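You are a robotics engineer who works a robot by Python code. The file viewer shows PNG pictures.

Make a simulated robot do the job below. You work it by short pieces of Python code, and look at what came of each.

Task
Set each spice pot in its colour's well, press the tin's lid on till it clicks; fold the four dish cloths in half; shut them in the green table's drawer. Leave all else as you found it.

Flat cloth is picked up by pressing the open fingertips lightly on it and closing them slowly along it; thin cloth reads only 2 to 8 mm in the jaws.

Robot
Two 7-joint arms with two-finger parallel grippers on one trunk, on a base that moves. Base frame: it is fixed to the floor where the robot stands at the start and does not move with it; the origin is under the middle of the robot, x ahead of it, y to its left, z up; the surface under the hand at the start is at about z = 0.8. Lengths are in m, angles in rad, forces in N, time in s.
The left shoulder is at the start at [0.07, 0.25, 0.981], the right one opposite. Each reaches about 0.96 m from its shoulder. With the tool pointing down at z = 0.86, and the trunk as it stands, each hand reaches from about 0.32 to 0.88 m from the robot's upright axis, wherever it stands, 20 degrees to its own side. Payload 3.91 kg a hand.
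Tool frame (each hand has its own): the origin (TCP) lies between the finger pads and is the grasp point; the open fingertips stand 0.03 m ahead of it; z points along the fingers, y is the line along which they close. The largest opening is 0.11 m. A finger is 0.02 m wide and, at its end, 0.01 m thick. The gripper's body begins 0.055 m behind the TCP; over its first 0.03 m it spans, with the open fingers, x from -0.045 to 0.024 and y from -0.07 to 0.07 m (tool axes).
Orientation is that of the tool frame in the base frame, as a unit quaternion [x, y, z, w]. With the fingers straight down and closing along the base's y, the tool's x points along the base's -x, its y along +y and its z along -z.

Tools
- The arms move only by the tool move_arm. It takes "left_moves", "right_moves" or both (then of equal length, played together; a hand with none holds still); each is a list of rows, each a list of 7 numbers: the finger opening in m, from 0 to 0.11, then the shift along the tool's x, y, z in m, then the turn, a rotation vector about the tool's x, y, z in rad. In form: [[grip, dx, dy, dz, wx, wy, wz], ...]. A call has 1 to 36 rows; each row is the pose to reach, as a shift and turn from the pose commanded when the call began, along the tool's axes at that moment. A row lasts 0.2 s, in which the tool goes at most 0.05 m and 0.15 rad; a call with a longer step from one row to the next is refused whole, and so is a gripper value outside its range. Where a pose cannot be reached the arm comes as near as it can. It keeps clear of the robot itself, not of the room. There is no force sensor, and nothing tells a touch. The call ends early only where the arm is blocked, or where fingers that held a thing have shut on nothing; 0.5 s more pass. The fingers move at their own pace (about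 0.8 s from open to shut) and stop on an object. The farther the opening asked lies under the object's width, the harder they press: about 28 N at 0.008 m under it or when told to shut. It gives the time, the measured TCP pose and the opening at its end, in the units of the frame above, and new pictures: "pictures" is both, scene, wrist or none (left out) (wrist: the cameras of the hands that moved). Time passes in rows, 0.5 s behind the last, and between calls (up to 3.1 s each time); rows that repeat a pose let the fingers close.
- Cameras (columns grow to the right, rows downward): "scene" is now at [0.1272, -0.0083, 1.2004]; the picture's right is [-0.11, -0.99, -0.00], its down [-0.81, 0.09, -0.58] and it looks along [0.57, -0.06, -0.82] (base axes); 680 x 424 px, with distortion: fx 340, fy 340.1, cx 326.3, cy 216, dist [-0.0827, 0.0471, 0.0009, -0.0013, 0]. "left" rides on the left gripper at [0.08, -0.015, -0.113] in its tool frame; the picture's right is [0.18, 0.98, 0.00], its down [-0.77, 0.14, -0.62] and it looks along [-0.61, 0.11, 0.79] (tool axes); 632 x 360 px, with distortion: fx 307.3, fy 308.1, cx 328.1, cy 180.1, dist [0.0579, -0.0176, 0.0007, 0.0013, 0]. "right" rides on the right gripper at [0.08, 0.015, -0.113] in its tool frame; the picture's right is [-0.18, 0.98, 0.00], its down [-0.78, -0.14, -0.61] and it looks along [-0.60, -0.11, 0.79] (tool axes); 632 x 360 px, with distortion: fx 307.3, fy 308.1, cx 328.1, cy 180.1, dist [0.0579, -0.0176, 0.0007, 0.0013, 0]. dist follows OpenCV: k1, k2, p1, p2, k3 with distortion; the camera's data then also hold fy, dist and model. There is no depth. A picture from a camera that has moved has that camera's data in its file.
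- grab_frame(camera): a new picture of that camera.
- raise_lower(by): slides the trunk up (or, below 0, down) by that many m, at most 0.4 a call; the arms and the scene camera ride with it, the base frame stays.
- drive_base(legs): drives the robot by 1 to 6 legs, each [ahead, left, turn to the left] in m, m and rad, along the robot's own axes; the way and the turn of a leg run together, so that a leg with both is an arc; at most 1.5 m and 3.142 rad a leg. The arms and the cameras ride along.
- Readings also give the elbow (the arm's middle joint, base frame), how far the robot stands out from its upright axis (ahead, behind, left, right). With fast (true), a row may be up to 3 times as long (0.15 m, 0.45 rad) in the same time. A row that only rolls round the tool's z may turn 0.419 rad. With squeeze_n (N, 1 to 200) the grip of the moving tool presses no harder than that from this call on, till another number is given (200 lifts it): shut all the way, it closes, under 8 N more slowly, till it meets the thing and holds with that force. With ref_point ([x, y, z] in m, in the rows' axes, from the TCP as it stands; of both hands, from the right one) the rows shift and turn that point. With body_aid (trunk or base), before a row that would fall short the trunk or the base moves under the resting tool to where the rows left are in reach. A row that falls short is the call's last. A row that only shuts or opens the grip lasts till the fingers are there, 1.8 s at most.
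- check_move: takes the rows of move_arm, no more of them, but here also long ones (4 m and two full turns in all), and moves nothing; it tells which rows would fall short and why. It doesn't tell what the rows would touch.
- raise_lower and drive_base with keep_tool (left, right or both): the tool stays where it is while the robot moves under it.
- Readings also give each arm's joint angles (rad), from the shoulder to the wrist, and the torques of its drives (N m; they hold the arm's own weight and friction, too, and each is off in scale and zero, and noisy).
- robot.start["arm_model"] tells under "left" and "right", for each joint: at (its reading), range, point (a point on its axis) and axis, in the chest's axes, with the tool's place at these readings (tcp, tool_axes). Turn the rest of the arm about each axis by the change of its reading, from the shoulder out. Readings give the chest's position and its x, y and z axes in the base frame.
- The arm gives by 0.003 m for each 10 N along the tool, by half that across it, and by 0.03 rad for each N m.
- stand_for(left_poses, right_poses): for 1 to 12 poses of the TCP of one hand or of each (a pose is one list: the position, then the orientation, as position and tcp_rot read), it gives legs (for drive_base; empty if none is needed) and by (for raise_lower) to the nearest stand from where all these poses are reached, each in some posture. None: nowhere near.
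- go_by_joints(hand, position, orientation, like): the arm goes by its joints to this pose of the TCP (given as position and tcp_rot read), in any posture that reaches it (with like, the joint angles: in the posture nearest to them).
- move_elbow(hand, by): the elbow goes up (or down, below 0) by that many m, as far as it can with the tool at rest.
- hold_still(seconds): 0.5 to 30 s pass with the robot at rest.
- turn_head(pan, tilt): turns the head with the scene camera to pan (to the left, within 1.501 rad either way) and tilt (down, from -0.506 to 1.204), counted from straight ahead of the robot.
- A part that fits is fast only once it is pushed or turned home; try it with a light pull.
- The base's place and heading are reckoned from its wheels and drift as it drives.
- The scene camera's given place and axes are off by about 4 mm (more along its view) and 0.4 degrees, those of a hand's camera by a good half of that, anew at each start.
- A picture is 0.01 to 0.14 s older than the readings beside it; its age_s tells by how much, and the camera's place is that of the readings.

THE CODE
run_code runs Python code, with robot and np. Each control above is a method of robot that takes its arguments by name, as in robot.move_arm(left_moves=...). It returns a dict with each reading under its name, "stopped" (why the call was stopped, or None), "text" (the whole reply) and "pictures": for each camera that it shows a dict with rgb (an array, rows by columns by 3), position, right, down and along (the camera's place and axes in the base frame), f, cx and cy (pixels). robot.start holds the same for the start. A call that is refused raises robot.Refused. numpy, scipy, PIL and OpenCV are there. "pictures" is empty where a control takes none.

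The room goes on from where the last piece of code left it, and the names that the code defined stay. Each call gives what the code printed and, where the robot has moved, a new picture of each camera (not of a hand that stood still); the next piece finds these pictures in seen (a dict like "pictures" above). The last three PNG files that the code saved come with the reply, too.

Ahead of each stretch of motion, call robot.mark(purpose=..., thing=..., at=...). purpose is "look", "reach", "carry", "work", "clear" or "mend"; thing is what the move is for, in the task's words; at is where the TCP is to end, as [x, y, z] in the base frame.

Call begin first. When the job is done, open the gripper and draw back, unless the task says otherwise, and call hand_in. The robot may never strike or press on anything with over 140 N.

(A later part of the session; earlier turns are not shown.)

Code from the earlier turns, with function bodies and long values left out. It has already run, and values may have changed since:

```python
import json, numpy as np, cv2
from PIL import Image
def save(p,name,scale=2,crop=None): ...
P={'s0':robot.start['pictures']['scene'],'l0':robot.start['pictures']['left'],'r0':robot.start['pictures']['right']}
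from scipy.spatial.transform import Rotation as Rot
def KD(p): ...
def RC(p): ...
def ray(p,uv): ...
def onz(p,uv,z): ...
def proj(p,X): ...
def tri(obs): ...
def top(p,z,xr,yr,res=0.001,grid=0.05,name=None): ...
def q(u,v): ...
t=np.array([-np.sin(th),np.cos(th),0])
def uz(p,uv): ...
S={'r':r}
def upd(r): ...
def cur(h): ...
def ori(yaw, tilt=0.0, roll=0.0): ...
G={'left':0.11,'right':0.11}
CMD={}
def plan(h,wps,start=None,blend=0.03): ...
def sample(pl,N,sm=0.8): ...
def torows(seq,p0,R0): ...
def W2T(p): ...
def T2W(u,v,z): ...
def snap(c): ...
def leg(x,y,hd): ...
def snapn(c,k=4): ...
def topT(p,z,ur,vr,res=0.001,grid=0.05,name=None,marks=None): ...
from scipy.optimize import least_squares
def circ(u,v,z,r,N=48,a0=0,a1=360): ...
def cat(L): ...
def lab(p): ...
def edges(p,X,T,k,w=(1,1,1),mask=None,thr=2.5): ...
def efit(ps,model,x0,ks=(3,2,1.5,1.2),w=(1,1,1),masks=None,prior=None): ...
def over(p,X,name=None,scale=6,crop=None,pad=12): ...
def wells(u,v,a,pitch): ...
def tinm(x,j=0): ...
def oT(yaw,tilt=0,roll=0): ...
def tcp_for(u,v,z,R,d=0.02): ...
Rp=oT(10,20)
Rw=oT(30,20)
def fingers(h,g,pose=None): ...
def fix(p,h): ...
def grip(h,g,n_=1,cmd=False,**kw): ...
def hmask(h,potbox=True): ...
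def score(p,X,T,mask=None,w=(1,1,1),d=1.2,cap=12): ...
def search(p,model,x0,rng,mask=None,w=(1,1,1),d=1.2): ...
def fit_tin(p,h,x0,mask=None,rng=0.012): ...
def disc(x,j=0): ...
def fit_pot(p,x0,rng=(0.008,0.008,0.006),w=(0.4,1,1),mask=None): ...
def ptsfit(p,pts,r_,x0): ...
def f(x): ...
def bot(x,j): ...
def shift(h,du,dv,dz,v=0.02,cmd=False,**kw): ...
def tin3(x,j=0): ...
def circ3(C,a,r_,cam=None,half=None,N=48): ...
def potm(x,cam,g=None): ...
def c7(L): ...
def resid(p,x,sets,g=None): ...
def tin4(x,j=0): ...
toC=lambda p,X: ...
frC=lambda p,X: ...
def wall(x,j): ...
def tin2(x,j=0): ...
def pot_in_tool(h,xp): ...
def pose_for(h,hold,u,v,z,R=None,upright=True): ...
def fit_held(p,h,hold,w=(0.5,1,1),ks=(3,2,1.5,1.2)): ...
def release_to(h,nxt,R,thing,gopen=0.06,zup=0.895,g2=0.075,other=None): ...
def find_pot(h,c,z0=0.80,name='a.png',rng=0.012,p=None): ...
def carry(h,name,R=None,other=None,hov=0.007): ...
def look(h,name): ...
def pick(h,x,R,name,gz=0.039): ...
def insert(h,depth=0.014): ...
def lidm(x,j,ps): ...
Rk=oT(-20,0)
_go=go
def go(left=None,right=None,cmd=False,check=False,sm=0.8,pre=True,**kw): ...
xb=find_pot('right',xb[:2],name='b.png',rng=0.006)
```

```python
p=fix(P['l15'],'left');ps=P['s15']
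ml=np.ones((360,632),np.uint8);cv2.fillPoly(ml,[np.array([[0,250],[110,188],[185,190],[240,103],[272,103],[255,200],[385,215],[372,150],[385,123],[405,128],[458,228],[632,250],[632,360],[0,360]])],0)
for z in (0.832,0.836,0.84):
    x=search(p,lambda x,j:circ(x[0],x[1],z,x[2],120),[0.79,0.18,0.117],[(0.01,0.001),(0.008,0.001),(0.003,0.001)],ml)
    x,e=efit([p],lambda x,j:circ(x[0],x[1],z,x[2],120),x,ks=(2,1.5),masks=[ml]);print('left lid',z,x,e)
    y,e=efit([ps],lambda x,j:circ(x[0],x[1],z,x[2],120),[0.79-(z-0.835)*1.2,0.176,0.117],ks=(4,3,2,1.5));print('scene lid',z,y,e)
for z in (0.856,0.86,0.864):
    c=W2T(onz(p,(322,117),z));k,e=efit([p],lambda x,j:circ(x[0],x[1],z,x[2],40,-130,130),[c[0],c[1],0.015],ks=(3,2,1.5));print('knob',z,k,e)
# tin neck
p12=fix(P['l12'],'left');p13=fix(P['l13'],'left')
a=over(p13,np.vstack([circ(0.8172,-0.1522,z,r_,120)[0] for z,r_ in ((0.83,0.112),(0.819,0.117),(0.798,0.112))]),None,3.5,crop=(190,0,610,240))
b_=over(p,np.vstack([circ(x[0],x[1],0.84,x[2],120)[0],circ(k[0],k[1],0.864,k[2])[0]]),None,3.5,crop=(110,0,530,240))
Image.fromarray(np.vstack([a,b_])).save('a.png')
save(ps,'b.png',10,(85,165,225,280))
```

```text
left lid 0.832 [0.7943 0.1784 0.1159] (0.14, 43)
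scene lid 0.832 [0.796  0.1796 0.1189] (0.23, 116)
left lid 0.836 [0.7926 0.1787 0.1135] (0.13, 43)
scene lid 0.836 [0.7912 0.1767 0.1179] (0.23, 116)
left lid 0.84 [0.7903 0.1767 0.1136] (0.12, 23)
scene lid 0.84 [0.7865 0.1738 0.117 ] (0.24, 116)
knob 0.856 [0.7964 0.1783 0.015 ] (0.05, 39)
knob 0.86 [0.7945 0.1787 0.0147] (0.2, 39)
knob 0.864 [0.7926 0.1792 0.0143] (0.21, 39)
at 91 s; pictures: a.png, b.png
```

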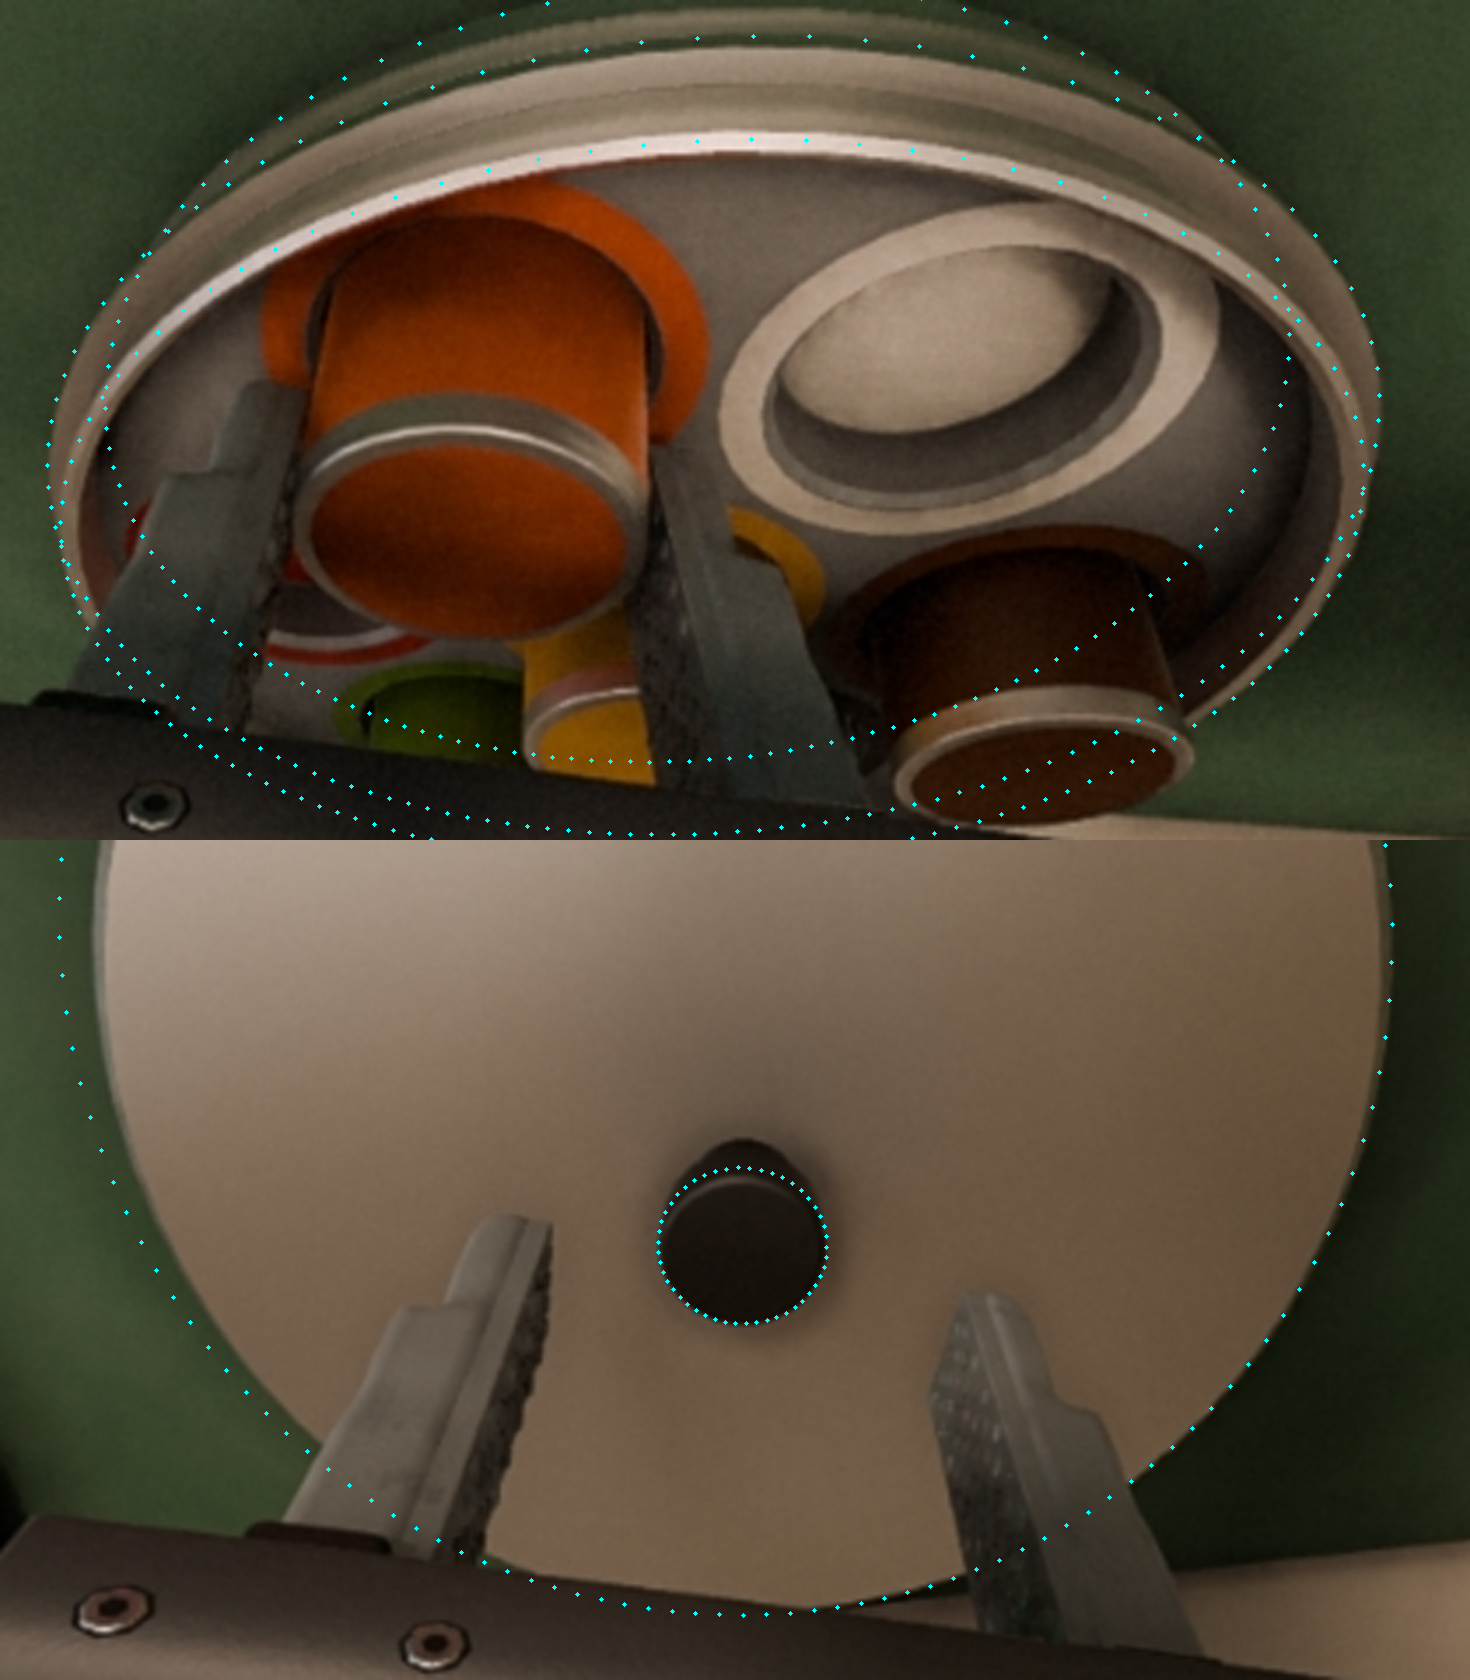

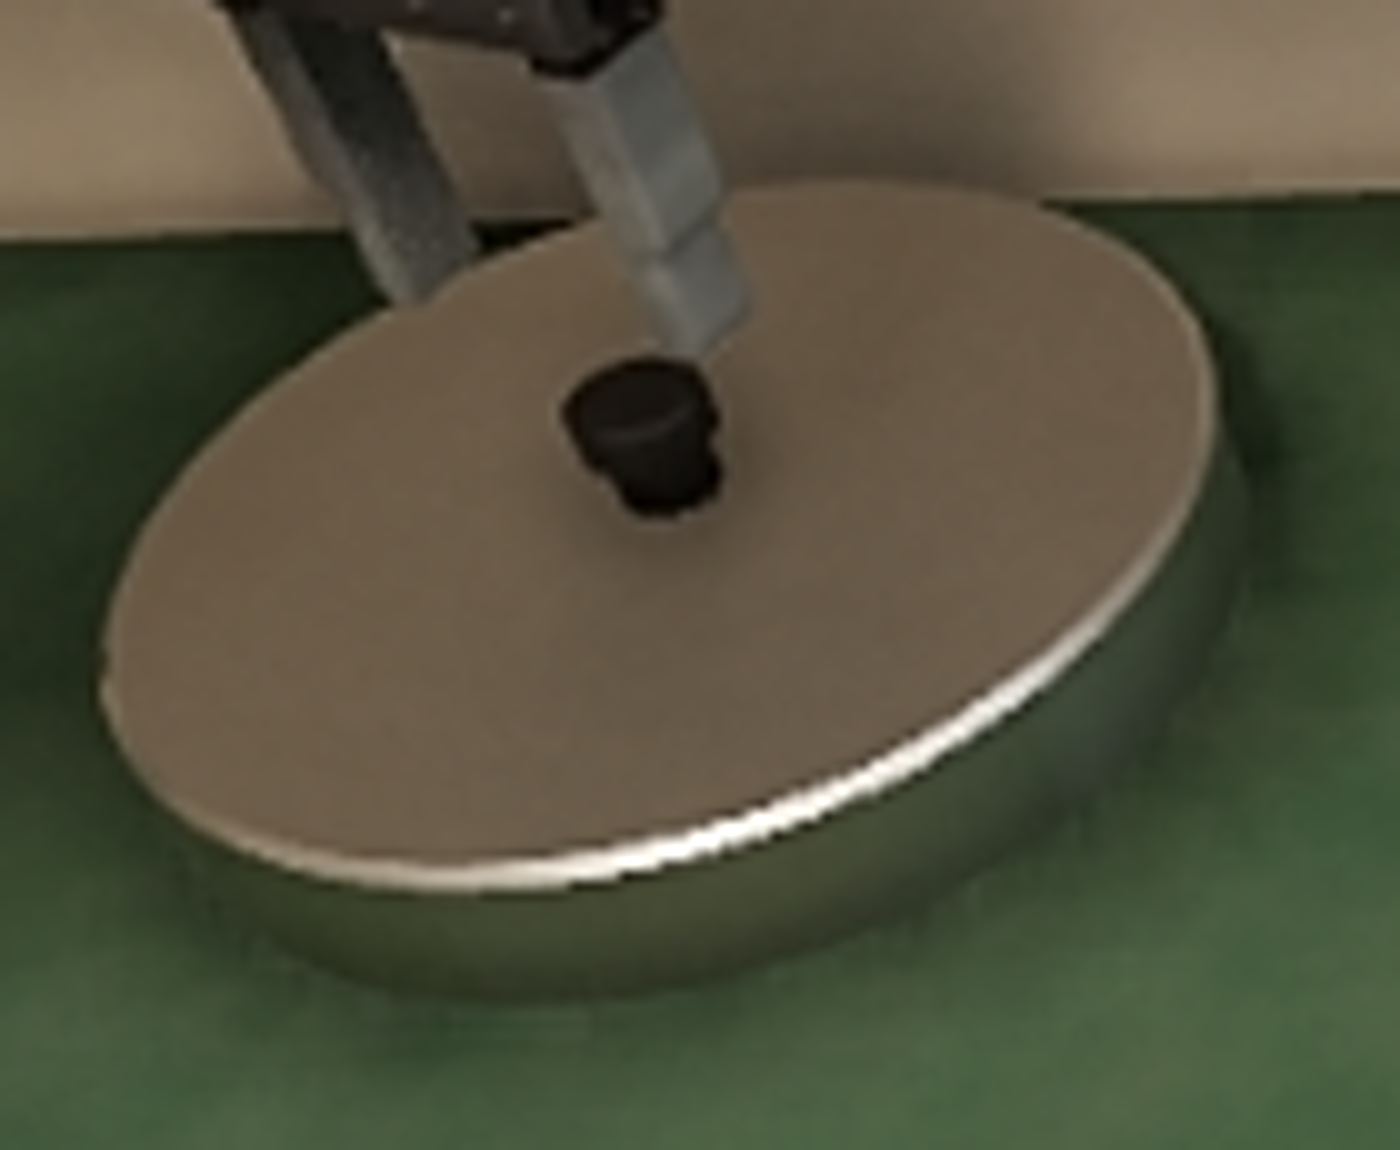

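```python
x,e=efit([p],lambda x,j:circ(x[0],x[1],x[2],0.1165,160),[0.7947,0.1783,0.831],ks=(2,1.5),masks=[ml]);print(x,e)
robot.mark(purpose='reach',thing="tin's lid",at=list(T2W(x[0],x[1],x[2]+0.033)))
go(left=[dict(p=T2W(x[0],x[1],0.895),R=Rk,v=0.025),dict(p=T2W(x[0],x[1],x[2]+0.033),v=0.016)])
r=grip('left',0.0,squeeze_n=200)
P['l16']=snap('left');p16=fix(P['l16'],'left')
ml2=np.ones((360,632),np.uint8);cv2.fillPoly(ml2,[np.array([[0,240],[110,185],[215,190],[270,95],[380,110],[420,222],[540,232],[632,250],[632,360],[0,360]])],0)
y,e=efit([p16],lambda x,j:circ(x[0],x[1],x[2],0.1165,160),x,ks=(6,4,2,1.5),masks=[ml2]);print(y,e)
LH=pot_in_tool('left',[*y,0,0]);print(LH)
over(p16,circ(*y,0.1165,160)[0],'a.png',2.5,crop=(0,0,632,300))
```

```text
[0.7947 0.1783 0.8309] (0.24, 58)
left N 3 t 91.8 at [0.6806 0.4458 0.8653] uv [0.794  0.1775 0.8653] err mm [-0.4 -1.   1.4] rot [0.006 0.    0.003] grip 0.0602 elbow [0.4502 0.3274 1.055 ]
left grip 0.029 t 92.6
[0.7949 0.1777 0.8306] (0.22, 53)
(array([-0.0007,  0.0005,  0.0346]), array([ 0.002,  0.004, -1.   ]))
at 93 s; pictures: scene, left, a.png
```

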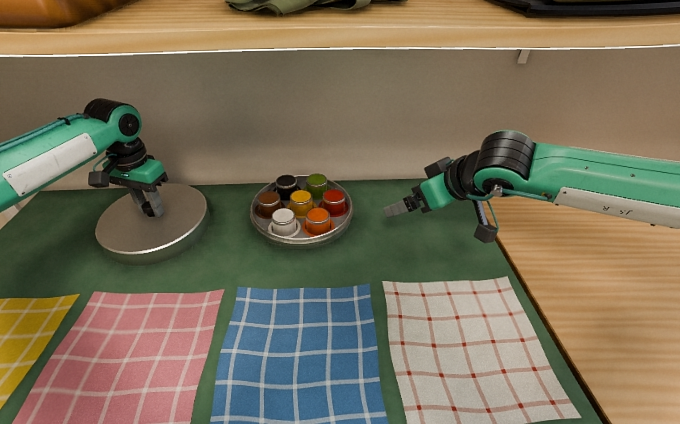

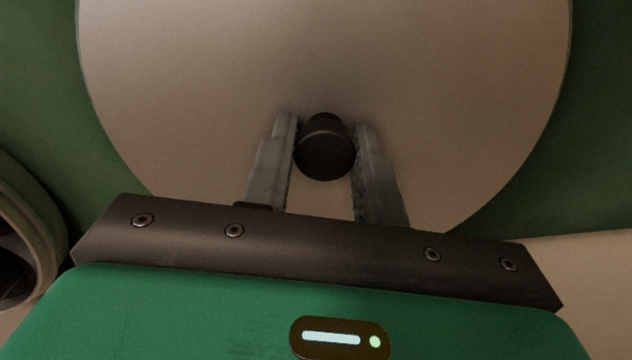

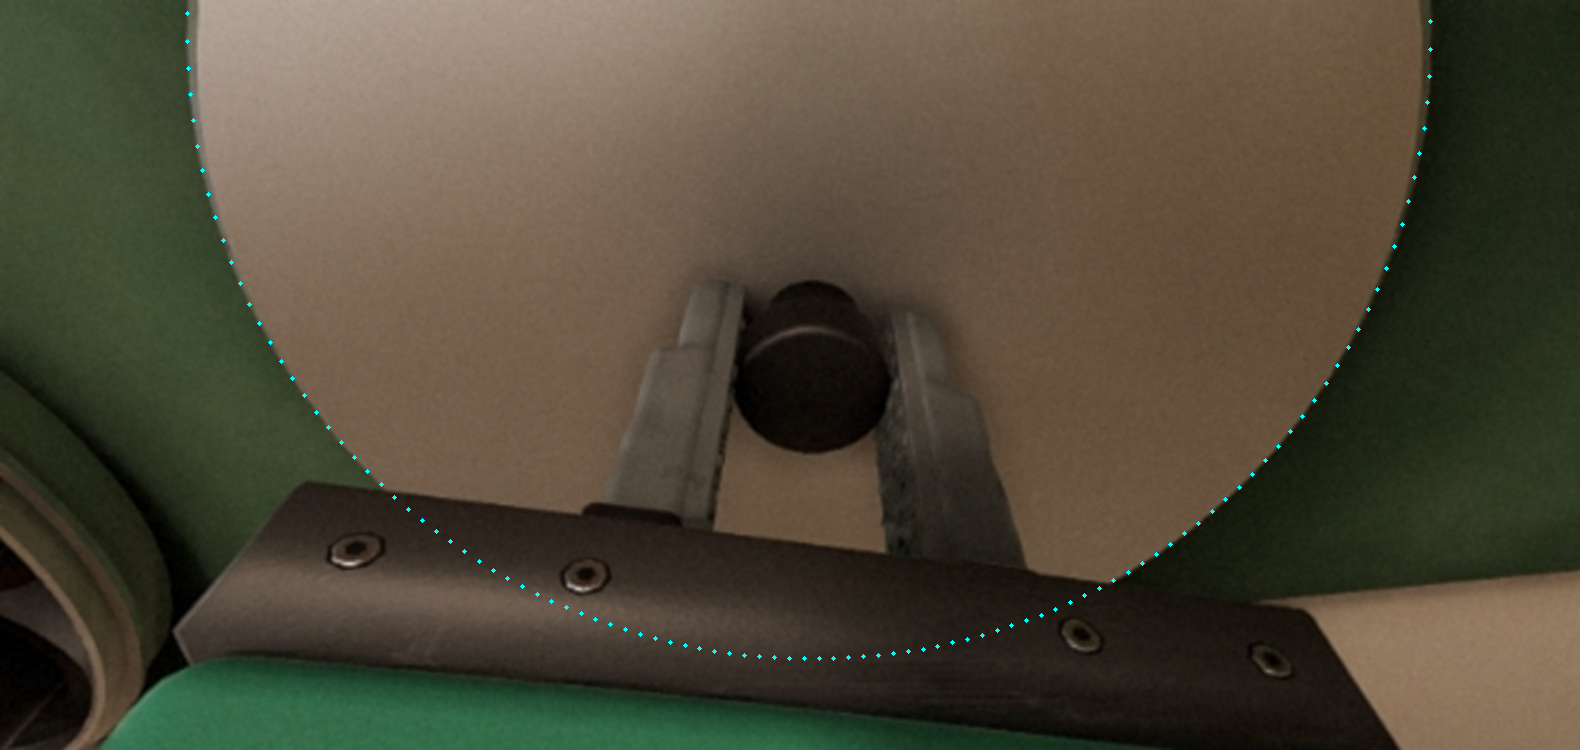

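```python
p0,R0=cur('left');tc=(0.8175,-0.1523)
pe,Re=pose_for('left',LH,*tc,0.8306+0.040)
robot.mark(purpose='carry',thing="tin's lid",at=list(pe-[0,0,0.017]))
go(left=[dict(p=[p0[0],p0[1],0.933],v=0.025),dict(p=[pe[0],pe[1],0.933],R=Re,v=0.035),dict(p=pe,v=0.014)],sm=0.6)
P['r17']=snapn('right');P['s17']=snapn('scene');P['l17']=snap('left')
y,e=efit([fix(P['l17'],'left')],lambda x,j:circ(x[0],x[1],x[2],0.1165,160),[*tc,0.8706],ks=(6,4,2,1.5),masks=[ml2]);print(y,e)
a=cv2.resize(P['r17']['rgb'][0:170,335:625],None,fx=5,fy=5,interpolation=cv2.INTER_CUBIC)
b_=cv2.resize(P['r15']['rgb'][0:170,335:625],None,fx=5,fy=5,interpolation=cv2.INTER_CUBIC)
Image.fromarray(np.vstack([a,b_])).save('a.png');save(P['s17'],'b.png',10,(235,145,365,260))
```

```text
left N 15 t 96.1 at [0.8193 0.1442 0.9058] uv [ 0.8176 -0.1536  0.9058] err mm [ 1.1 -0.6  0.6] rot [ 0.    -0.006 -0.   ] grip 0.029 elbow [0.542  0.1004 1.0779]
[ 0.8197 -0.1541  0.8714] (0.26, 52)
at 96 s; pictures: scene, left, a.png, b.png
```

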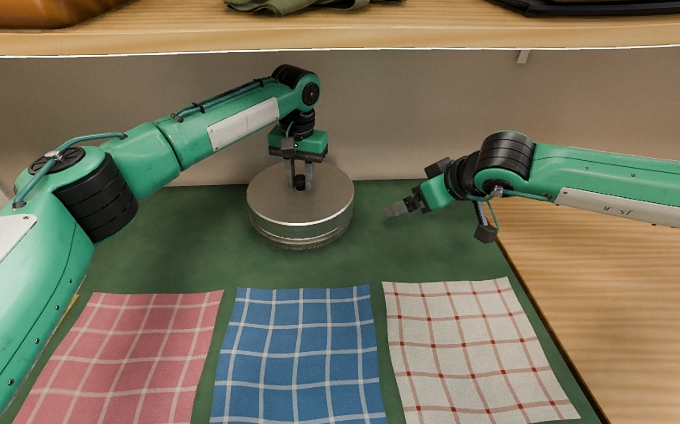

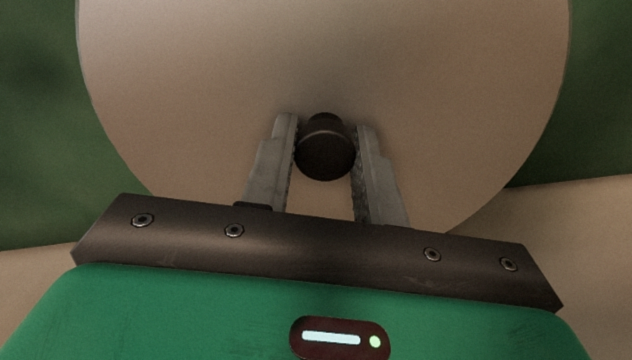

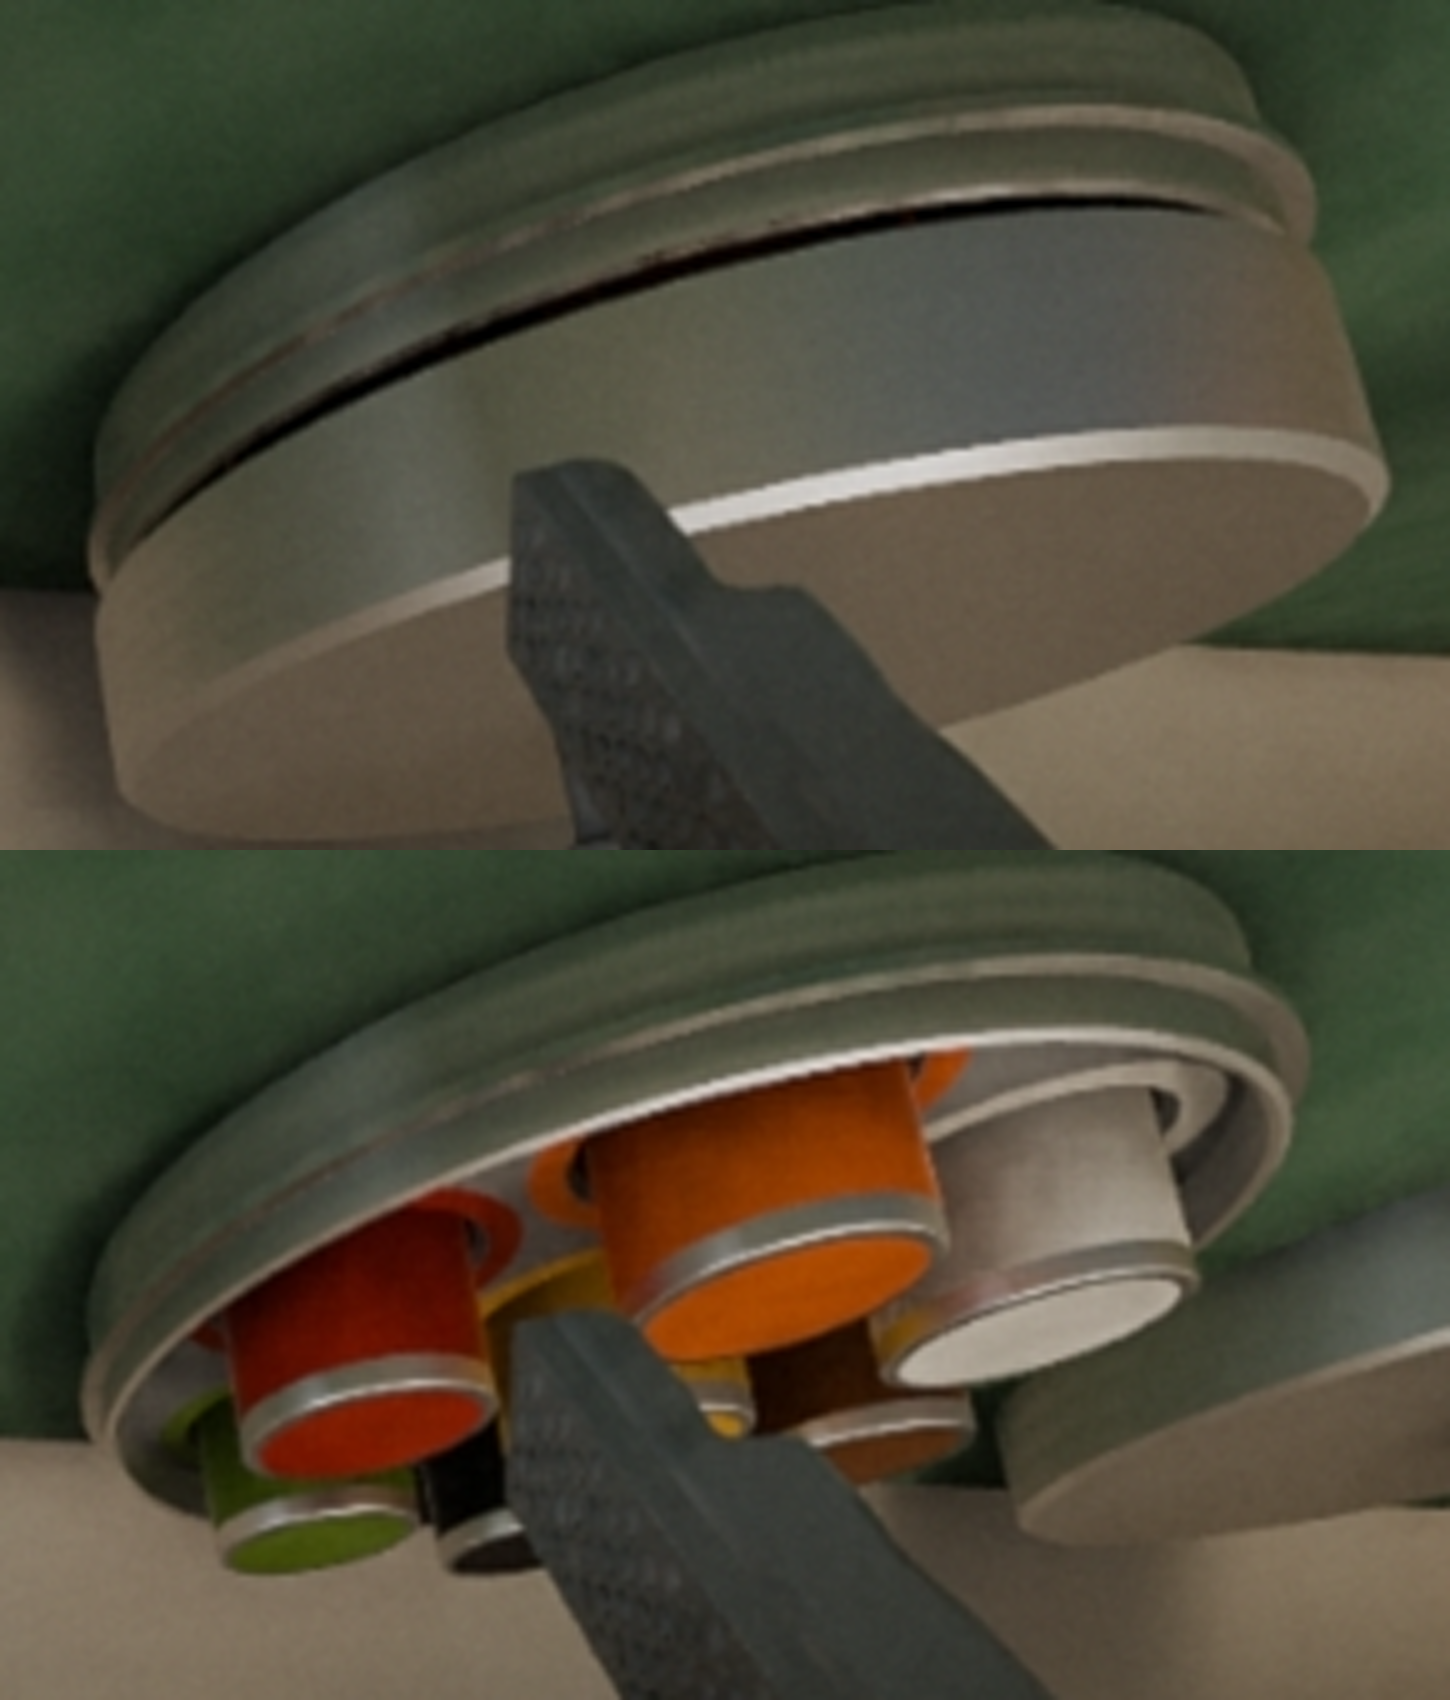

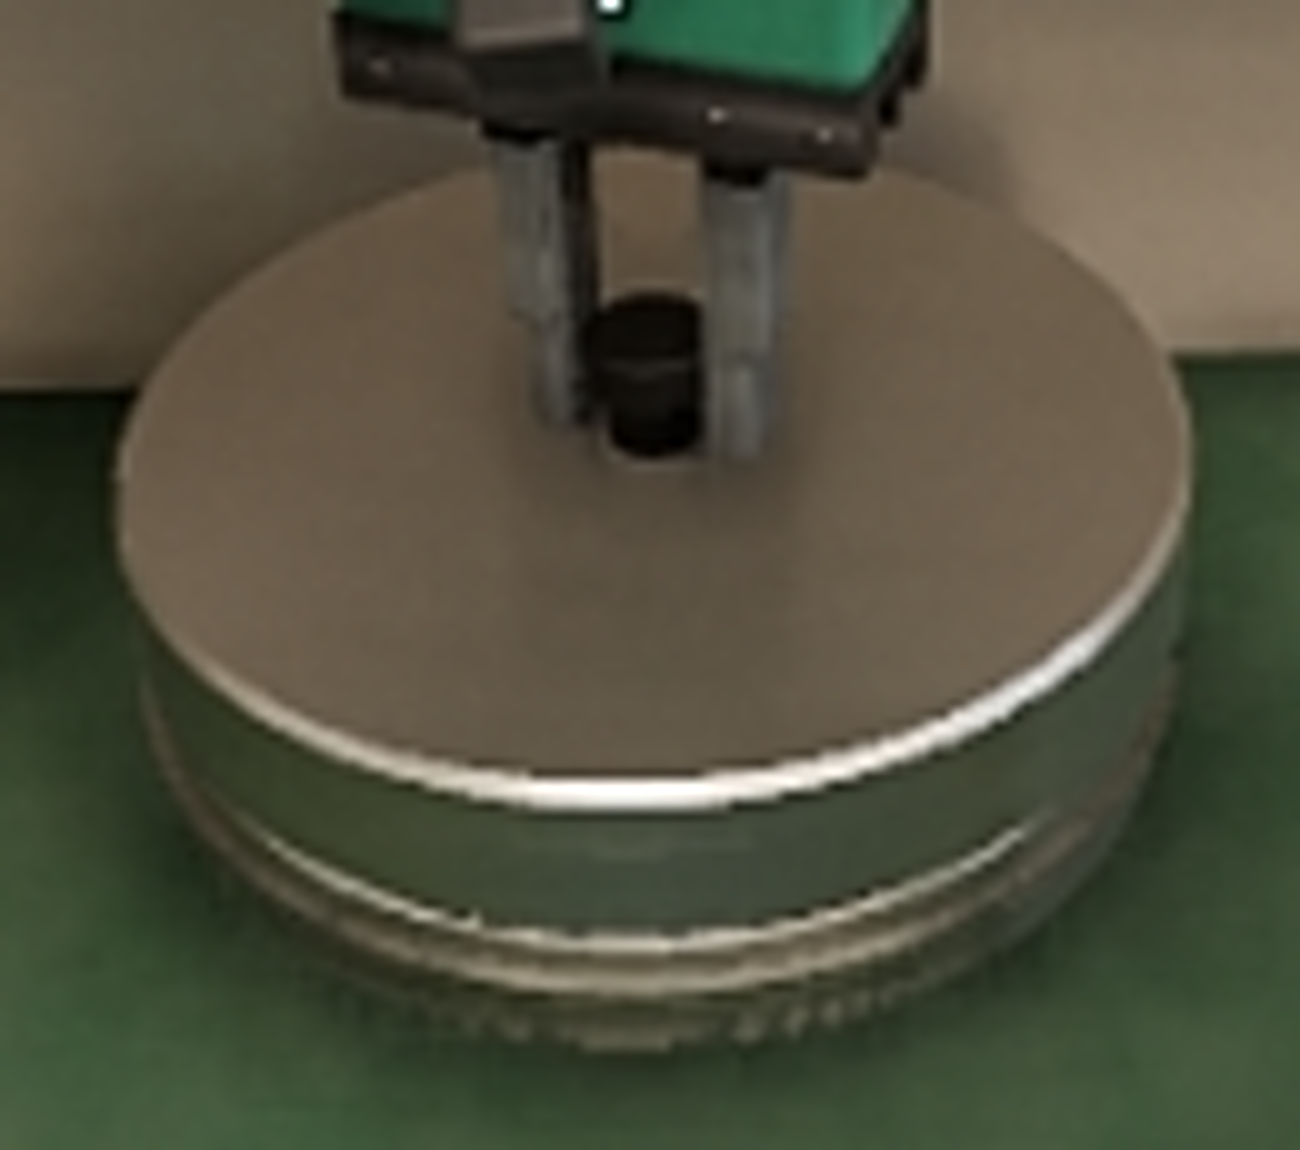

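```python
pr=fix(P['r17'],'right');ps=P['s17']
c5=lambda L:np.array(L,float)/5+[335-0.4,-0.4]
def cres(p,C,a,r_,pts_):
    U=proj(p,circ3(C,a,r_,N=3000)[0]);o=[]
    for q_ in pts_:
        i=np.linalg.norm(U-q_,axis=1).argmin();tv=U[(i+1)%3000]-U[i-1];tv/=np.linalg.norm(tv);e=q_-U[i];o.append(e[0]*tv[1]-e[1]*tv[0])
    return np.array(o)
Z=np.array([0,0,1.])
ledge=c5([(89,545),(1315,205),(1080,104),(900,122),(700,170),(1230,125),(1290,162)])
s1=least_squares(lambda x:cres(pr,T2W(*x),Z,0.1165,ledge),[0.808,-0.158,0.82],x_scale=0.001);print('ledge',s1.x,np.round(s1.fun,1))
def arc(C,a,r_,p,half,N=60): return circ3(C,a,r_,p['position'],half,N)
xl,e=efit([pr],lambda x,j:arc(T2W(*x),Z,0.1165,pr,80,90),s1.x,ks=(1.5,1.2));print('ledge e',xl,e)
lb=c5([(97,620),(200,490),(400,372),(600,298),(800,243),(1000,212),(1150,205),(1250,225),(1322,268)])
lt=c5([(1388,480),(1200,427),(1000,446),(800,485),(450,578),(120,790)])
def lres(x):
    a=T2W(x[3],x[4],1);a/=np.linalg.norm(a);C=T2W(*x[:3])
    return np.r_[cres(pr,C,a,0.1165,lb),cres(pr,C+a*x[5],a,0.1165,lt)]
s2=least_squares(lres,[0.808,-0.158,0.838,0.001,0.001,0.033],x_scale=0.001);print('lid',s2.x,np.round(s2.fun,1))
a=T2W(s2.x[3],s2.x[4],1);a/=np.linalg.norm(a);C=T2W(*s2.x[:3])
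X=np.vstack([arc(T2W(*xl),Z,0.1165,pr,90)[0],arc(C,a,0.1165,pr,90)[0],circ3(C+a*s2.x[5],a,0.1165,N=120)[0]])
over(pr,X,'a.png',5,crop=(335,0,625,175))
# scene
ys,e=efit([ps],lambda x,j:circ(x[0],x[1],0.876,x[2],120,40,320),[0.809,-0.154,0.117],ks=(3,2,1.5));print('scene lid',ys,e)
y2,e=efit([P['s15']],lambda x,j:circ(x[0],x[1],0.826,x[2],120,75,285),[0.809,-0.154,0.117],ks=(2,1.5));print('scene ledge before',y2,e)
y3,e=efit([ps],lambda x,j:circ(x[0],x[1],0.826,x[2],120,95,265),y2,ks=(1.5,1.2));print('scene ledge now',y3,e)
over(ps,np.vstack([circ(ys[0],ys[1],0.876,ys[2],120)[0],circ(y3[0],y3[1],0.826,y3[2],60,90,270)[0]]),'b.png',9)
print(W2T(pr['position']))
```

```text
ledge [ 0.8052 -0.1609  0.8209] [-0.1 -0.1 -0.6 -0.1  0.7 -0.3  0.4]
ledge e [ 0.8042 -0.1616  0.8216] (0.27, 74)
lid [ 0.8067 -0.1603  0.8365 -0.0071  0.001   0.0361] [-0.   0.1 -0.6 -0.  -0.1  0.3 -0.2  0.6 -0.1 -0.  -0.8 -0.   0.8  0.
  0.1]
scene lid [ 0.8147 -0.1552  0.1179] (0.23, 117)
scene ledge before [ 0.8119 -0.154   0.1172] (0.21, 117)
scene ledge now [ 0.8132 -0.1543  0.1184] (0.17, 112)
[ 0.5769 -0.441   0.9586]
at 96 s; pictures: a.png, b.png
```

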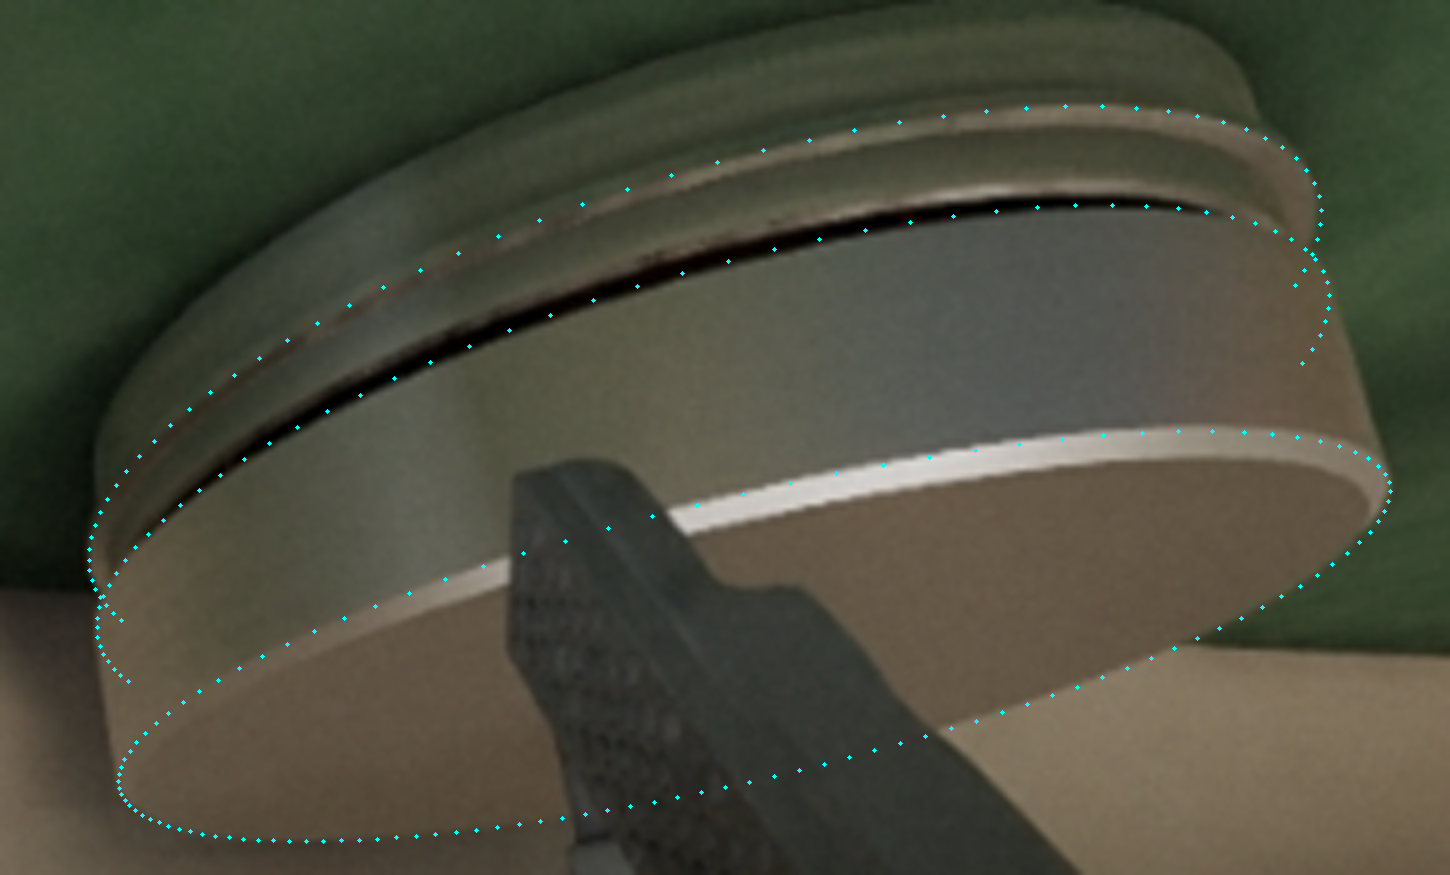

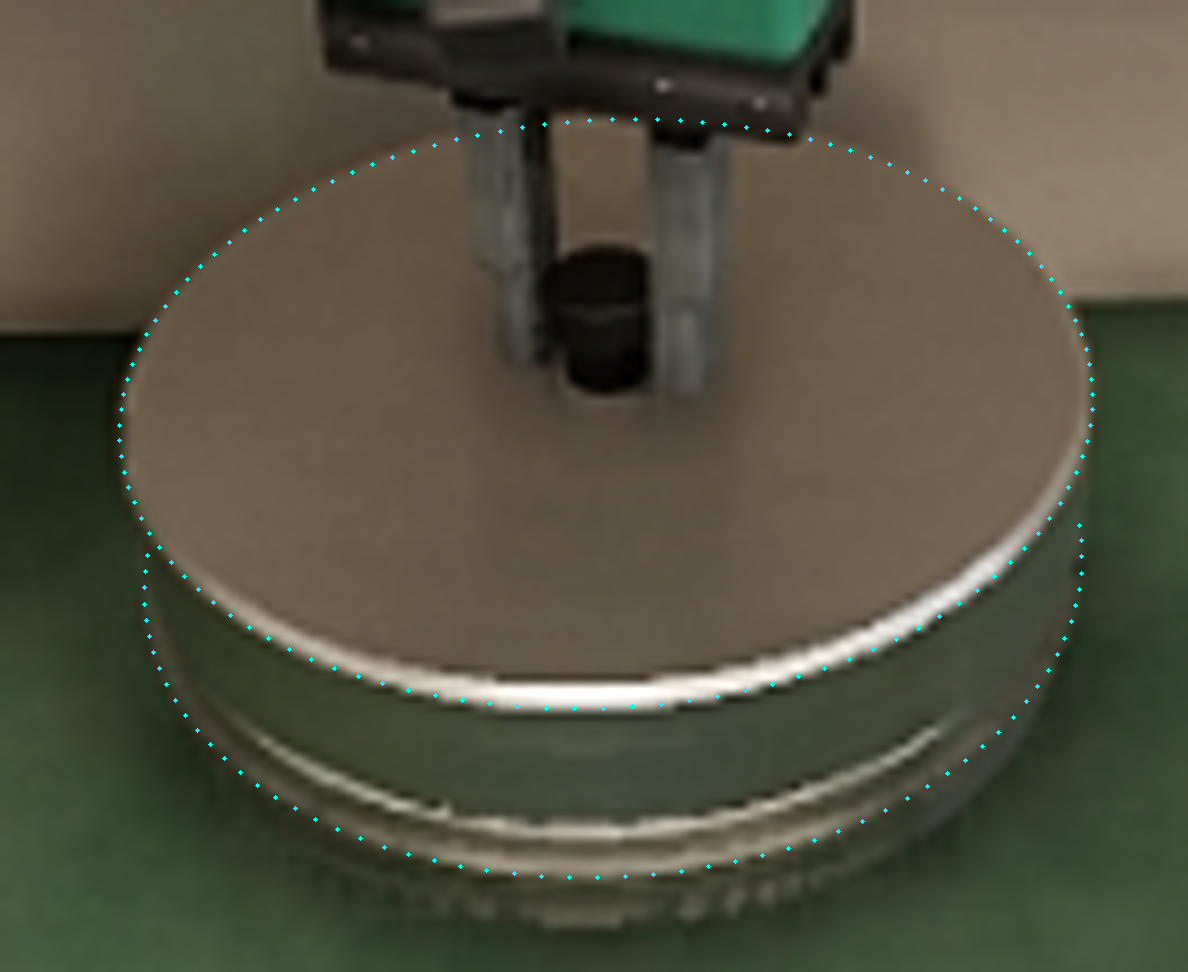

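```python
p0,R0=cur('left');tq0=np.array(S['r']['left_joint torques']);Z0=p0[2]
robot.mark(purpose='work',thing="tin's lid",at=list(p0+[0,0,-0.018]))
Rl2=Rot.from_rotvec(t*0.005)*R0
go(left=[dict(p=p0+T2W(-0.001,0.001,-0.003),R=Rl2,n=1),dict(p=p0+T2W(-0.001,0.001,-0.022),v=0.005)],sm=0.3)
def lidstate(name='a.png'):
    print('dz',cur('left')[0][2]-Z0,'cmd',CMD['left'][0][2]-Z0,'dtq',np.array(S['r']['left_joint torques'])-tq0)
    q_=snapn('right',3);save(q_,name,5,(335,0,625,170));return q_
P['r18']=lidstate()
```

```text
left N 5 t 97.3 at [0.8182 0.1448 0.8901] uv [ 0.8168 -0.1527  0.8901] err mm [0.2 0.  6.3] rot [-0.     0.003  0.   ] grip 0.029 elbow [0.5418 0.0994 1.069 ]
dz -0.015700000000000047 cmd -0.02200000000000002 dtq [-14.78  -1.08  -4.24  -0.08   0.54  -0.19  -0.01]
at 97 s; pictures: scene, left, a.png
```

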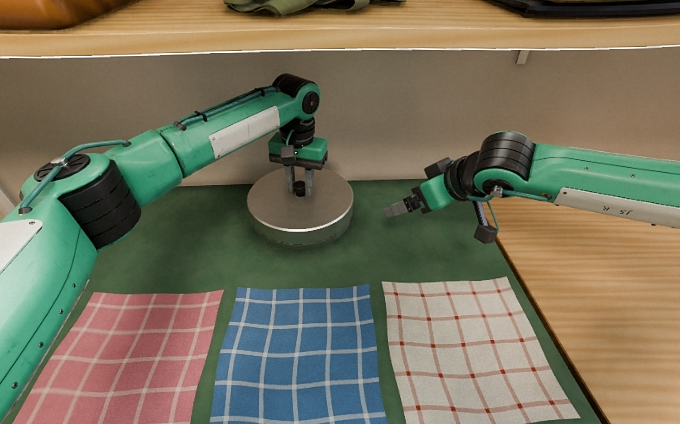

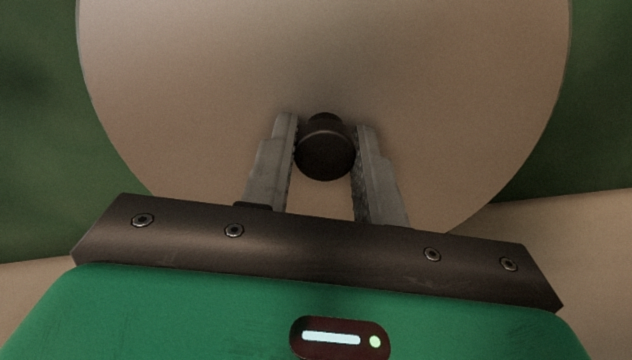

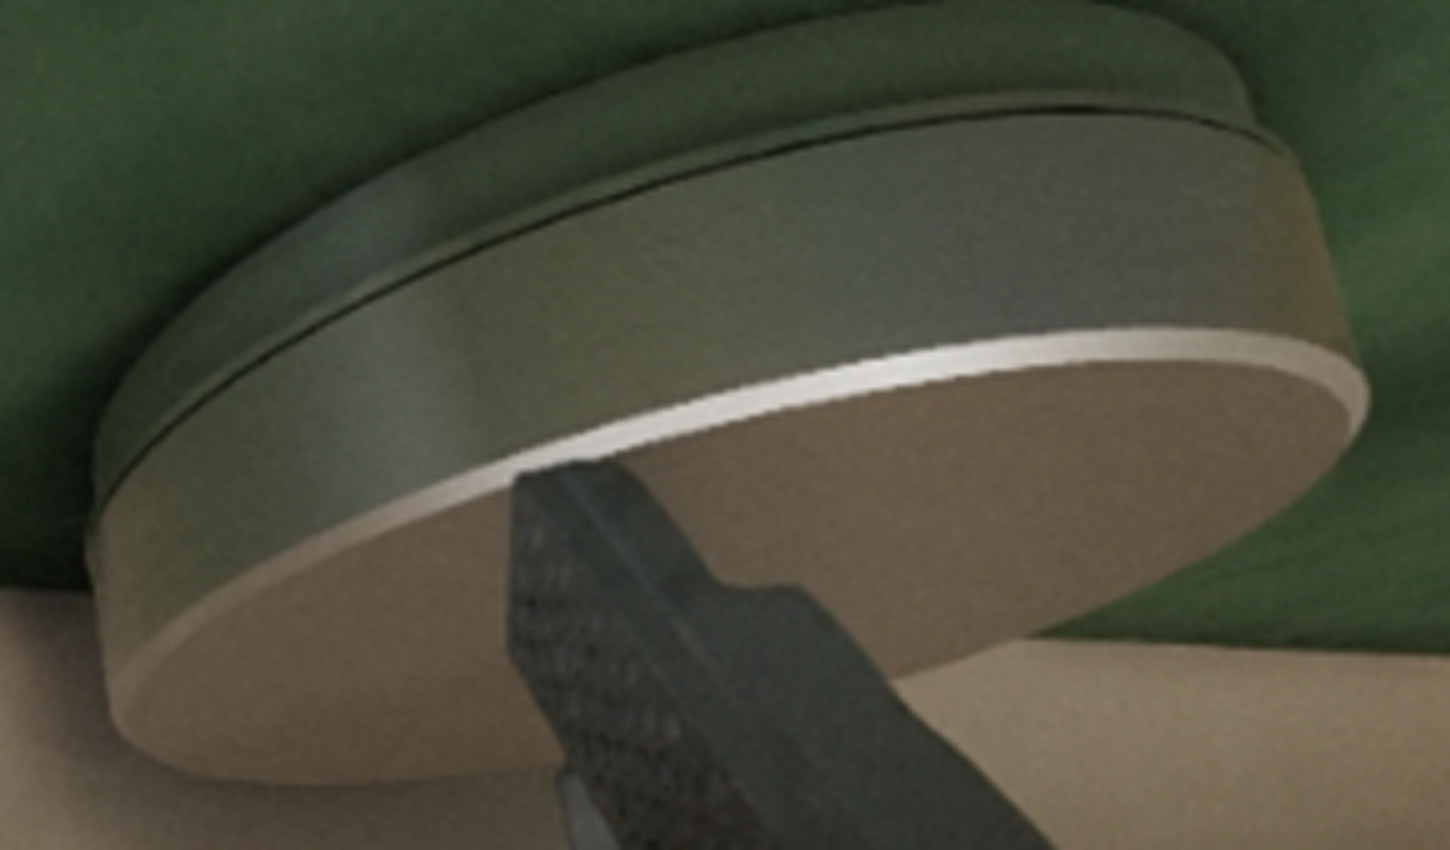

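```python
go(left=[dict(p=CMD['left'][0]+[0,0,-0.012],v=0.004)],cmd=True,sm=0.3)
P['r19']=lidstate()
```

```text
left N 3 t 98.3 at [0.8186 0.1452 0.8886] uv [ 0.8173 -0.1524  0.8886] err mm [ 0.6  0.4 16.8] rot [-0.004 -0.003  0.   ] grip 0.029 elbow [0.5412 0.0987 1.0658]
dz -0.017200000000000104 cmd -0.03399999999999992 dtq [-30.84  -1.42 -10.43  -0.11   0.67  -0.12  -0.02]
at 98 s; pictures: scene, a.png
```

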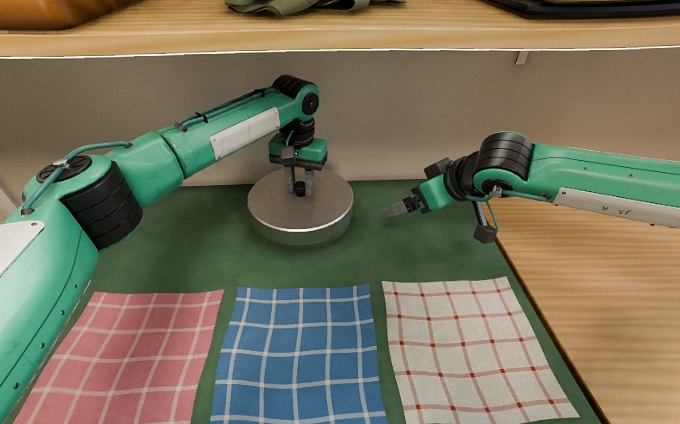

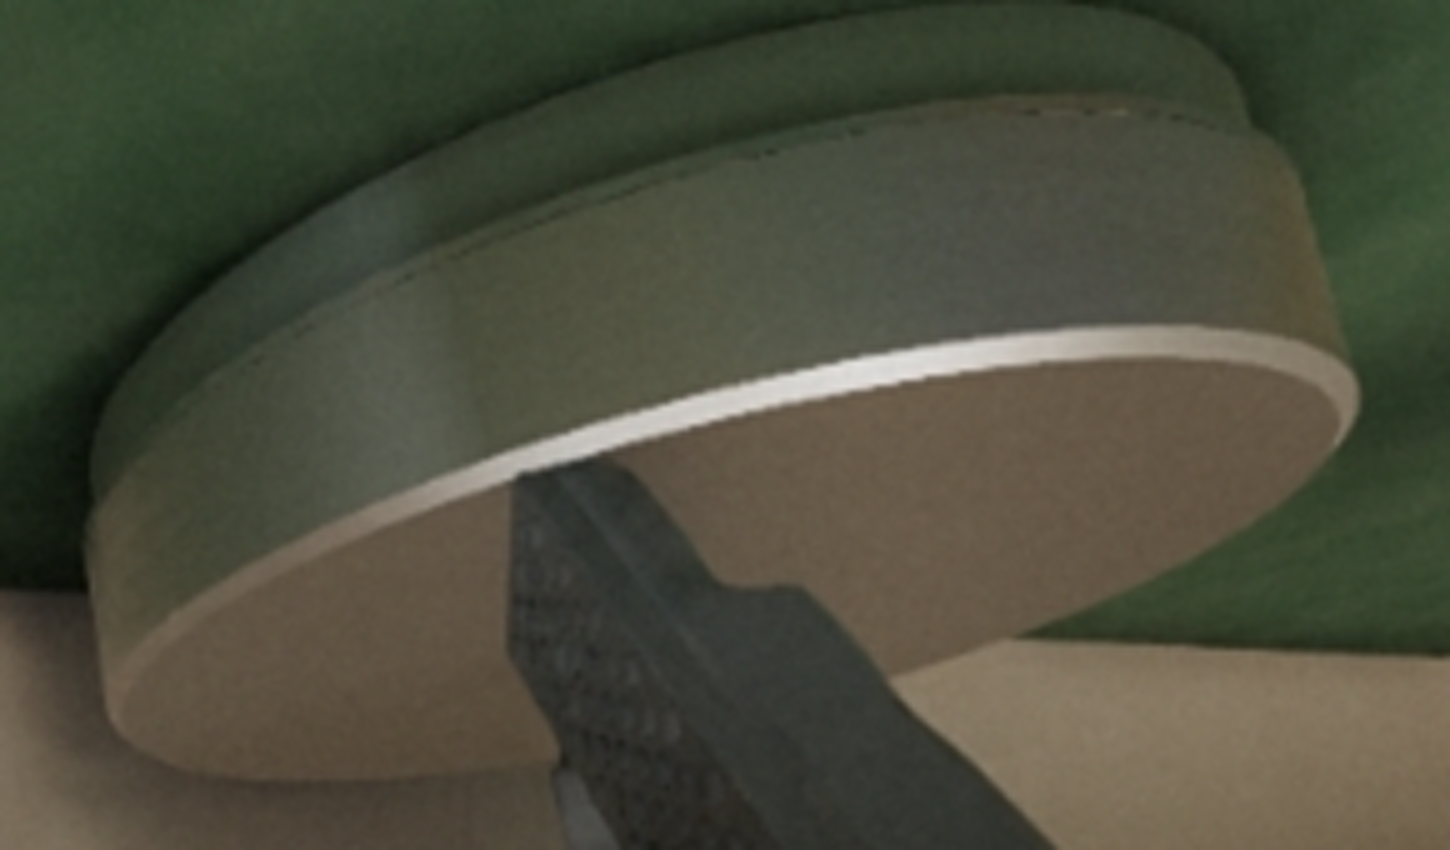

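```python
pc_=cur('left')[0]
go(left=[dict(p=[CMD['left'][0][0],CMD['left'][0][1],pc_[2]+0.0035],v=0.007)],cmd=True,sm=0.3)
P['r20']=lidstate()
```

```text
left N 3 t 99.1 at [0.8187 0.1452 0.8887] uv [ 0.8174 -0.1525  0.8887] err mm [ 0.7  0.4 -3.4] rot [-0.004  0.005  0.   ] grip 0.029 elbow [0.5421 0.1006 1.0671]
dz -0.017100000000000004 cmd -0.013700000000000045 dtq [ 4.75 -0.15  2.19  0.6   0.02 -0.29 -0.03]
at 99 s; pictures: scene, a.png
```

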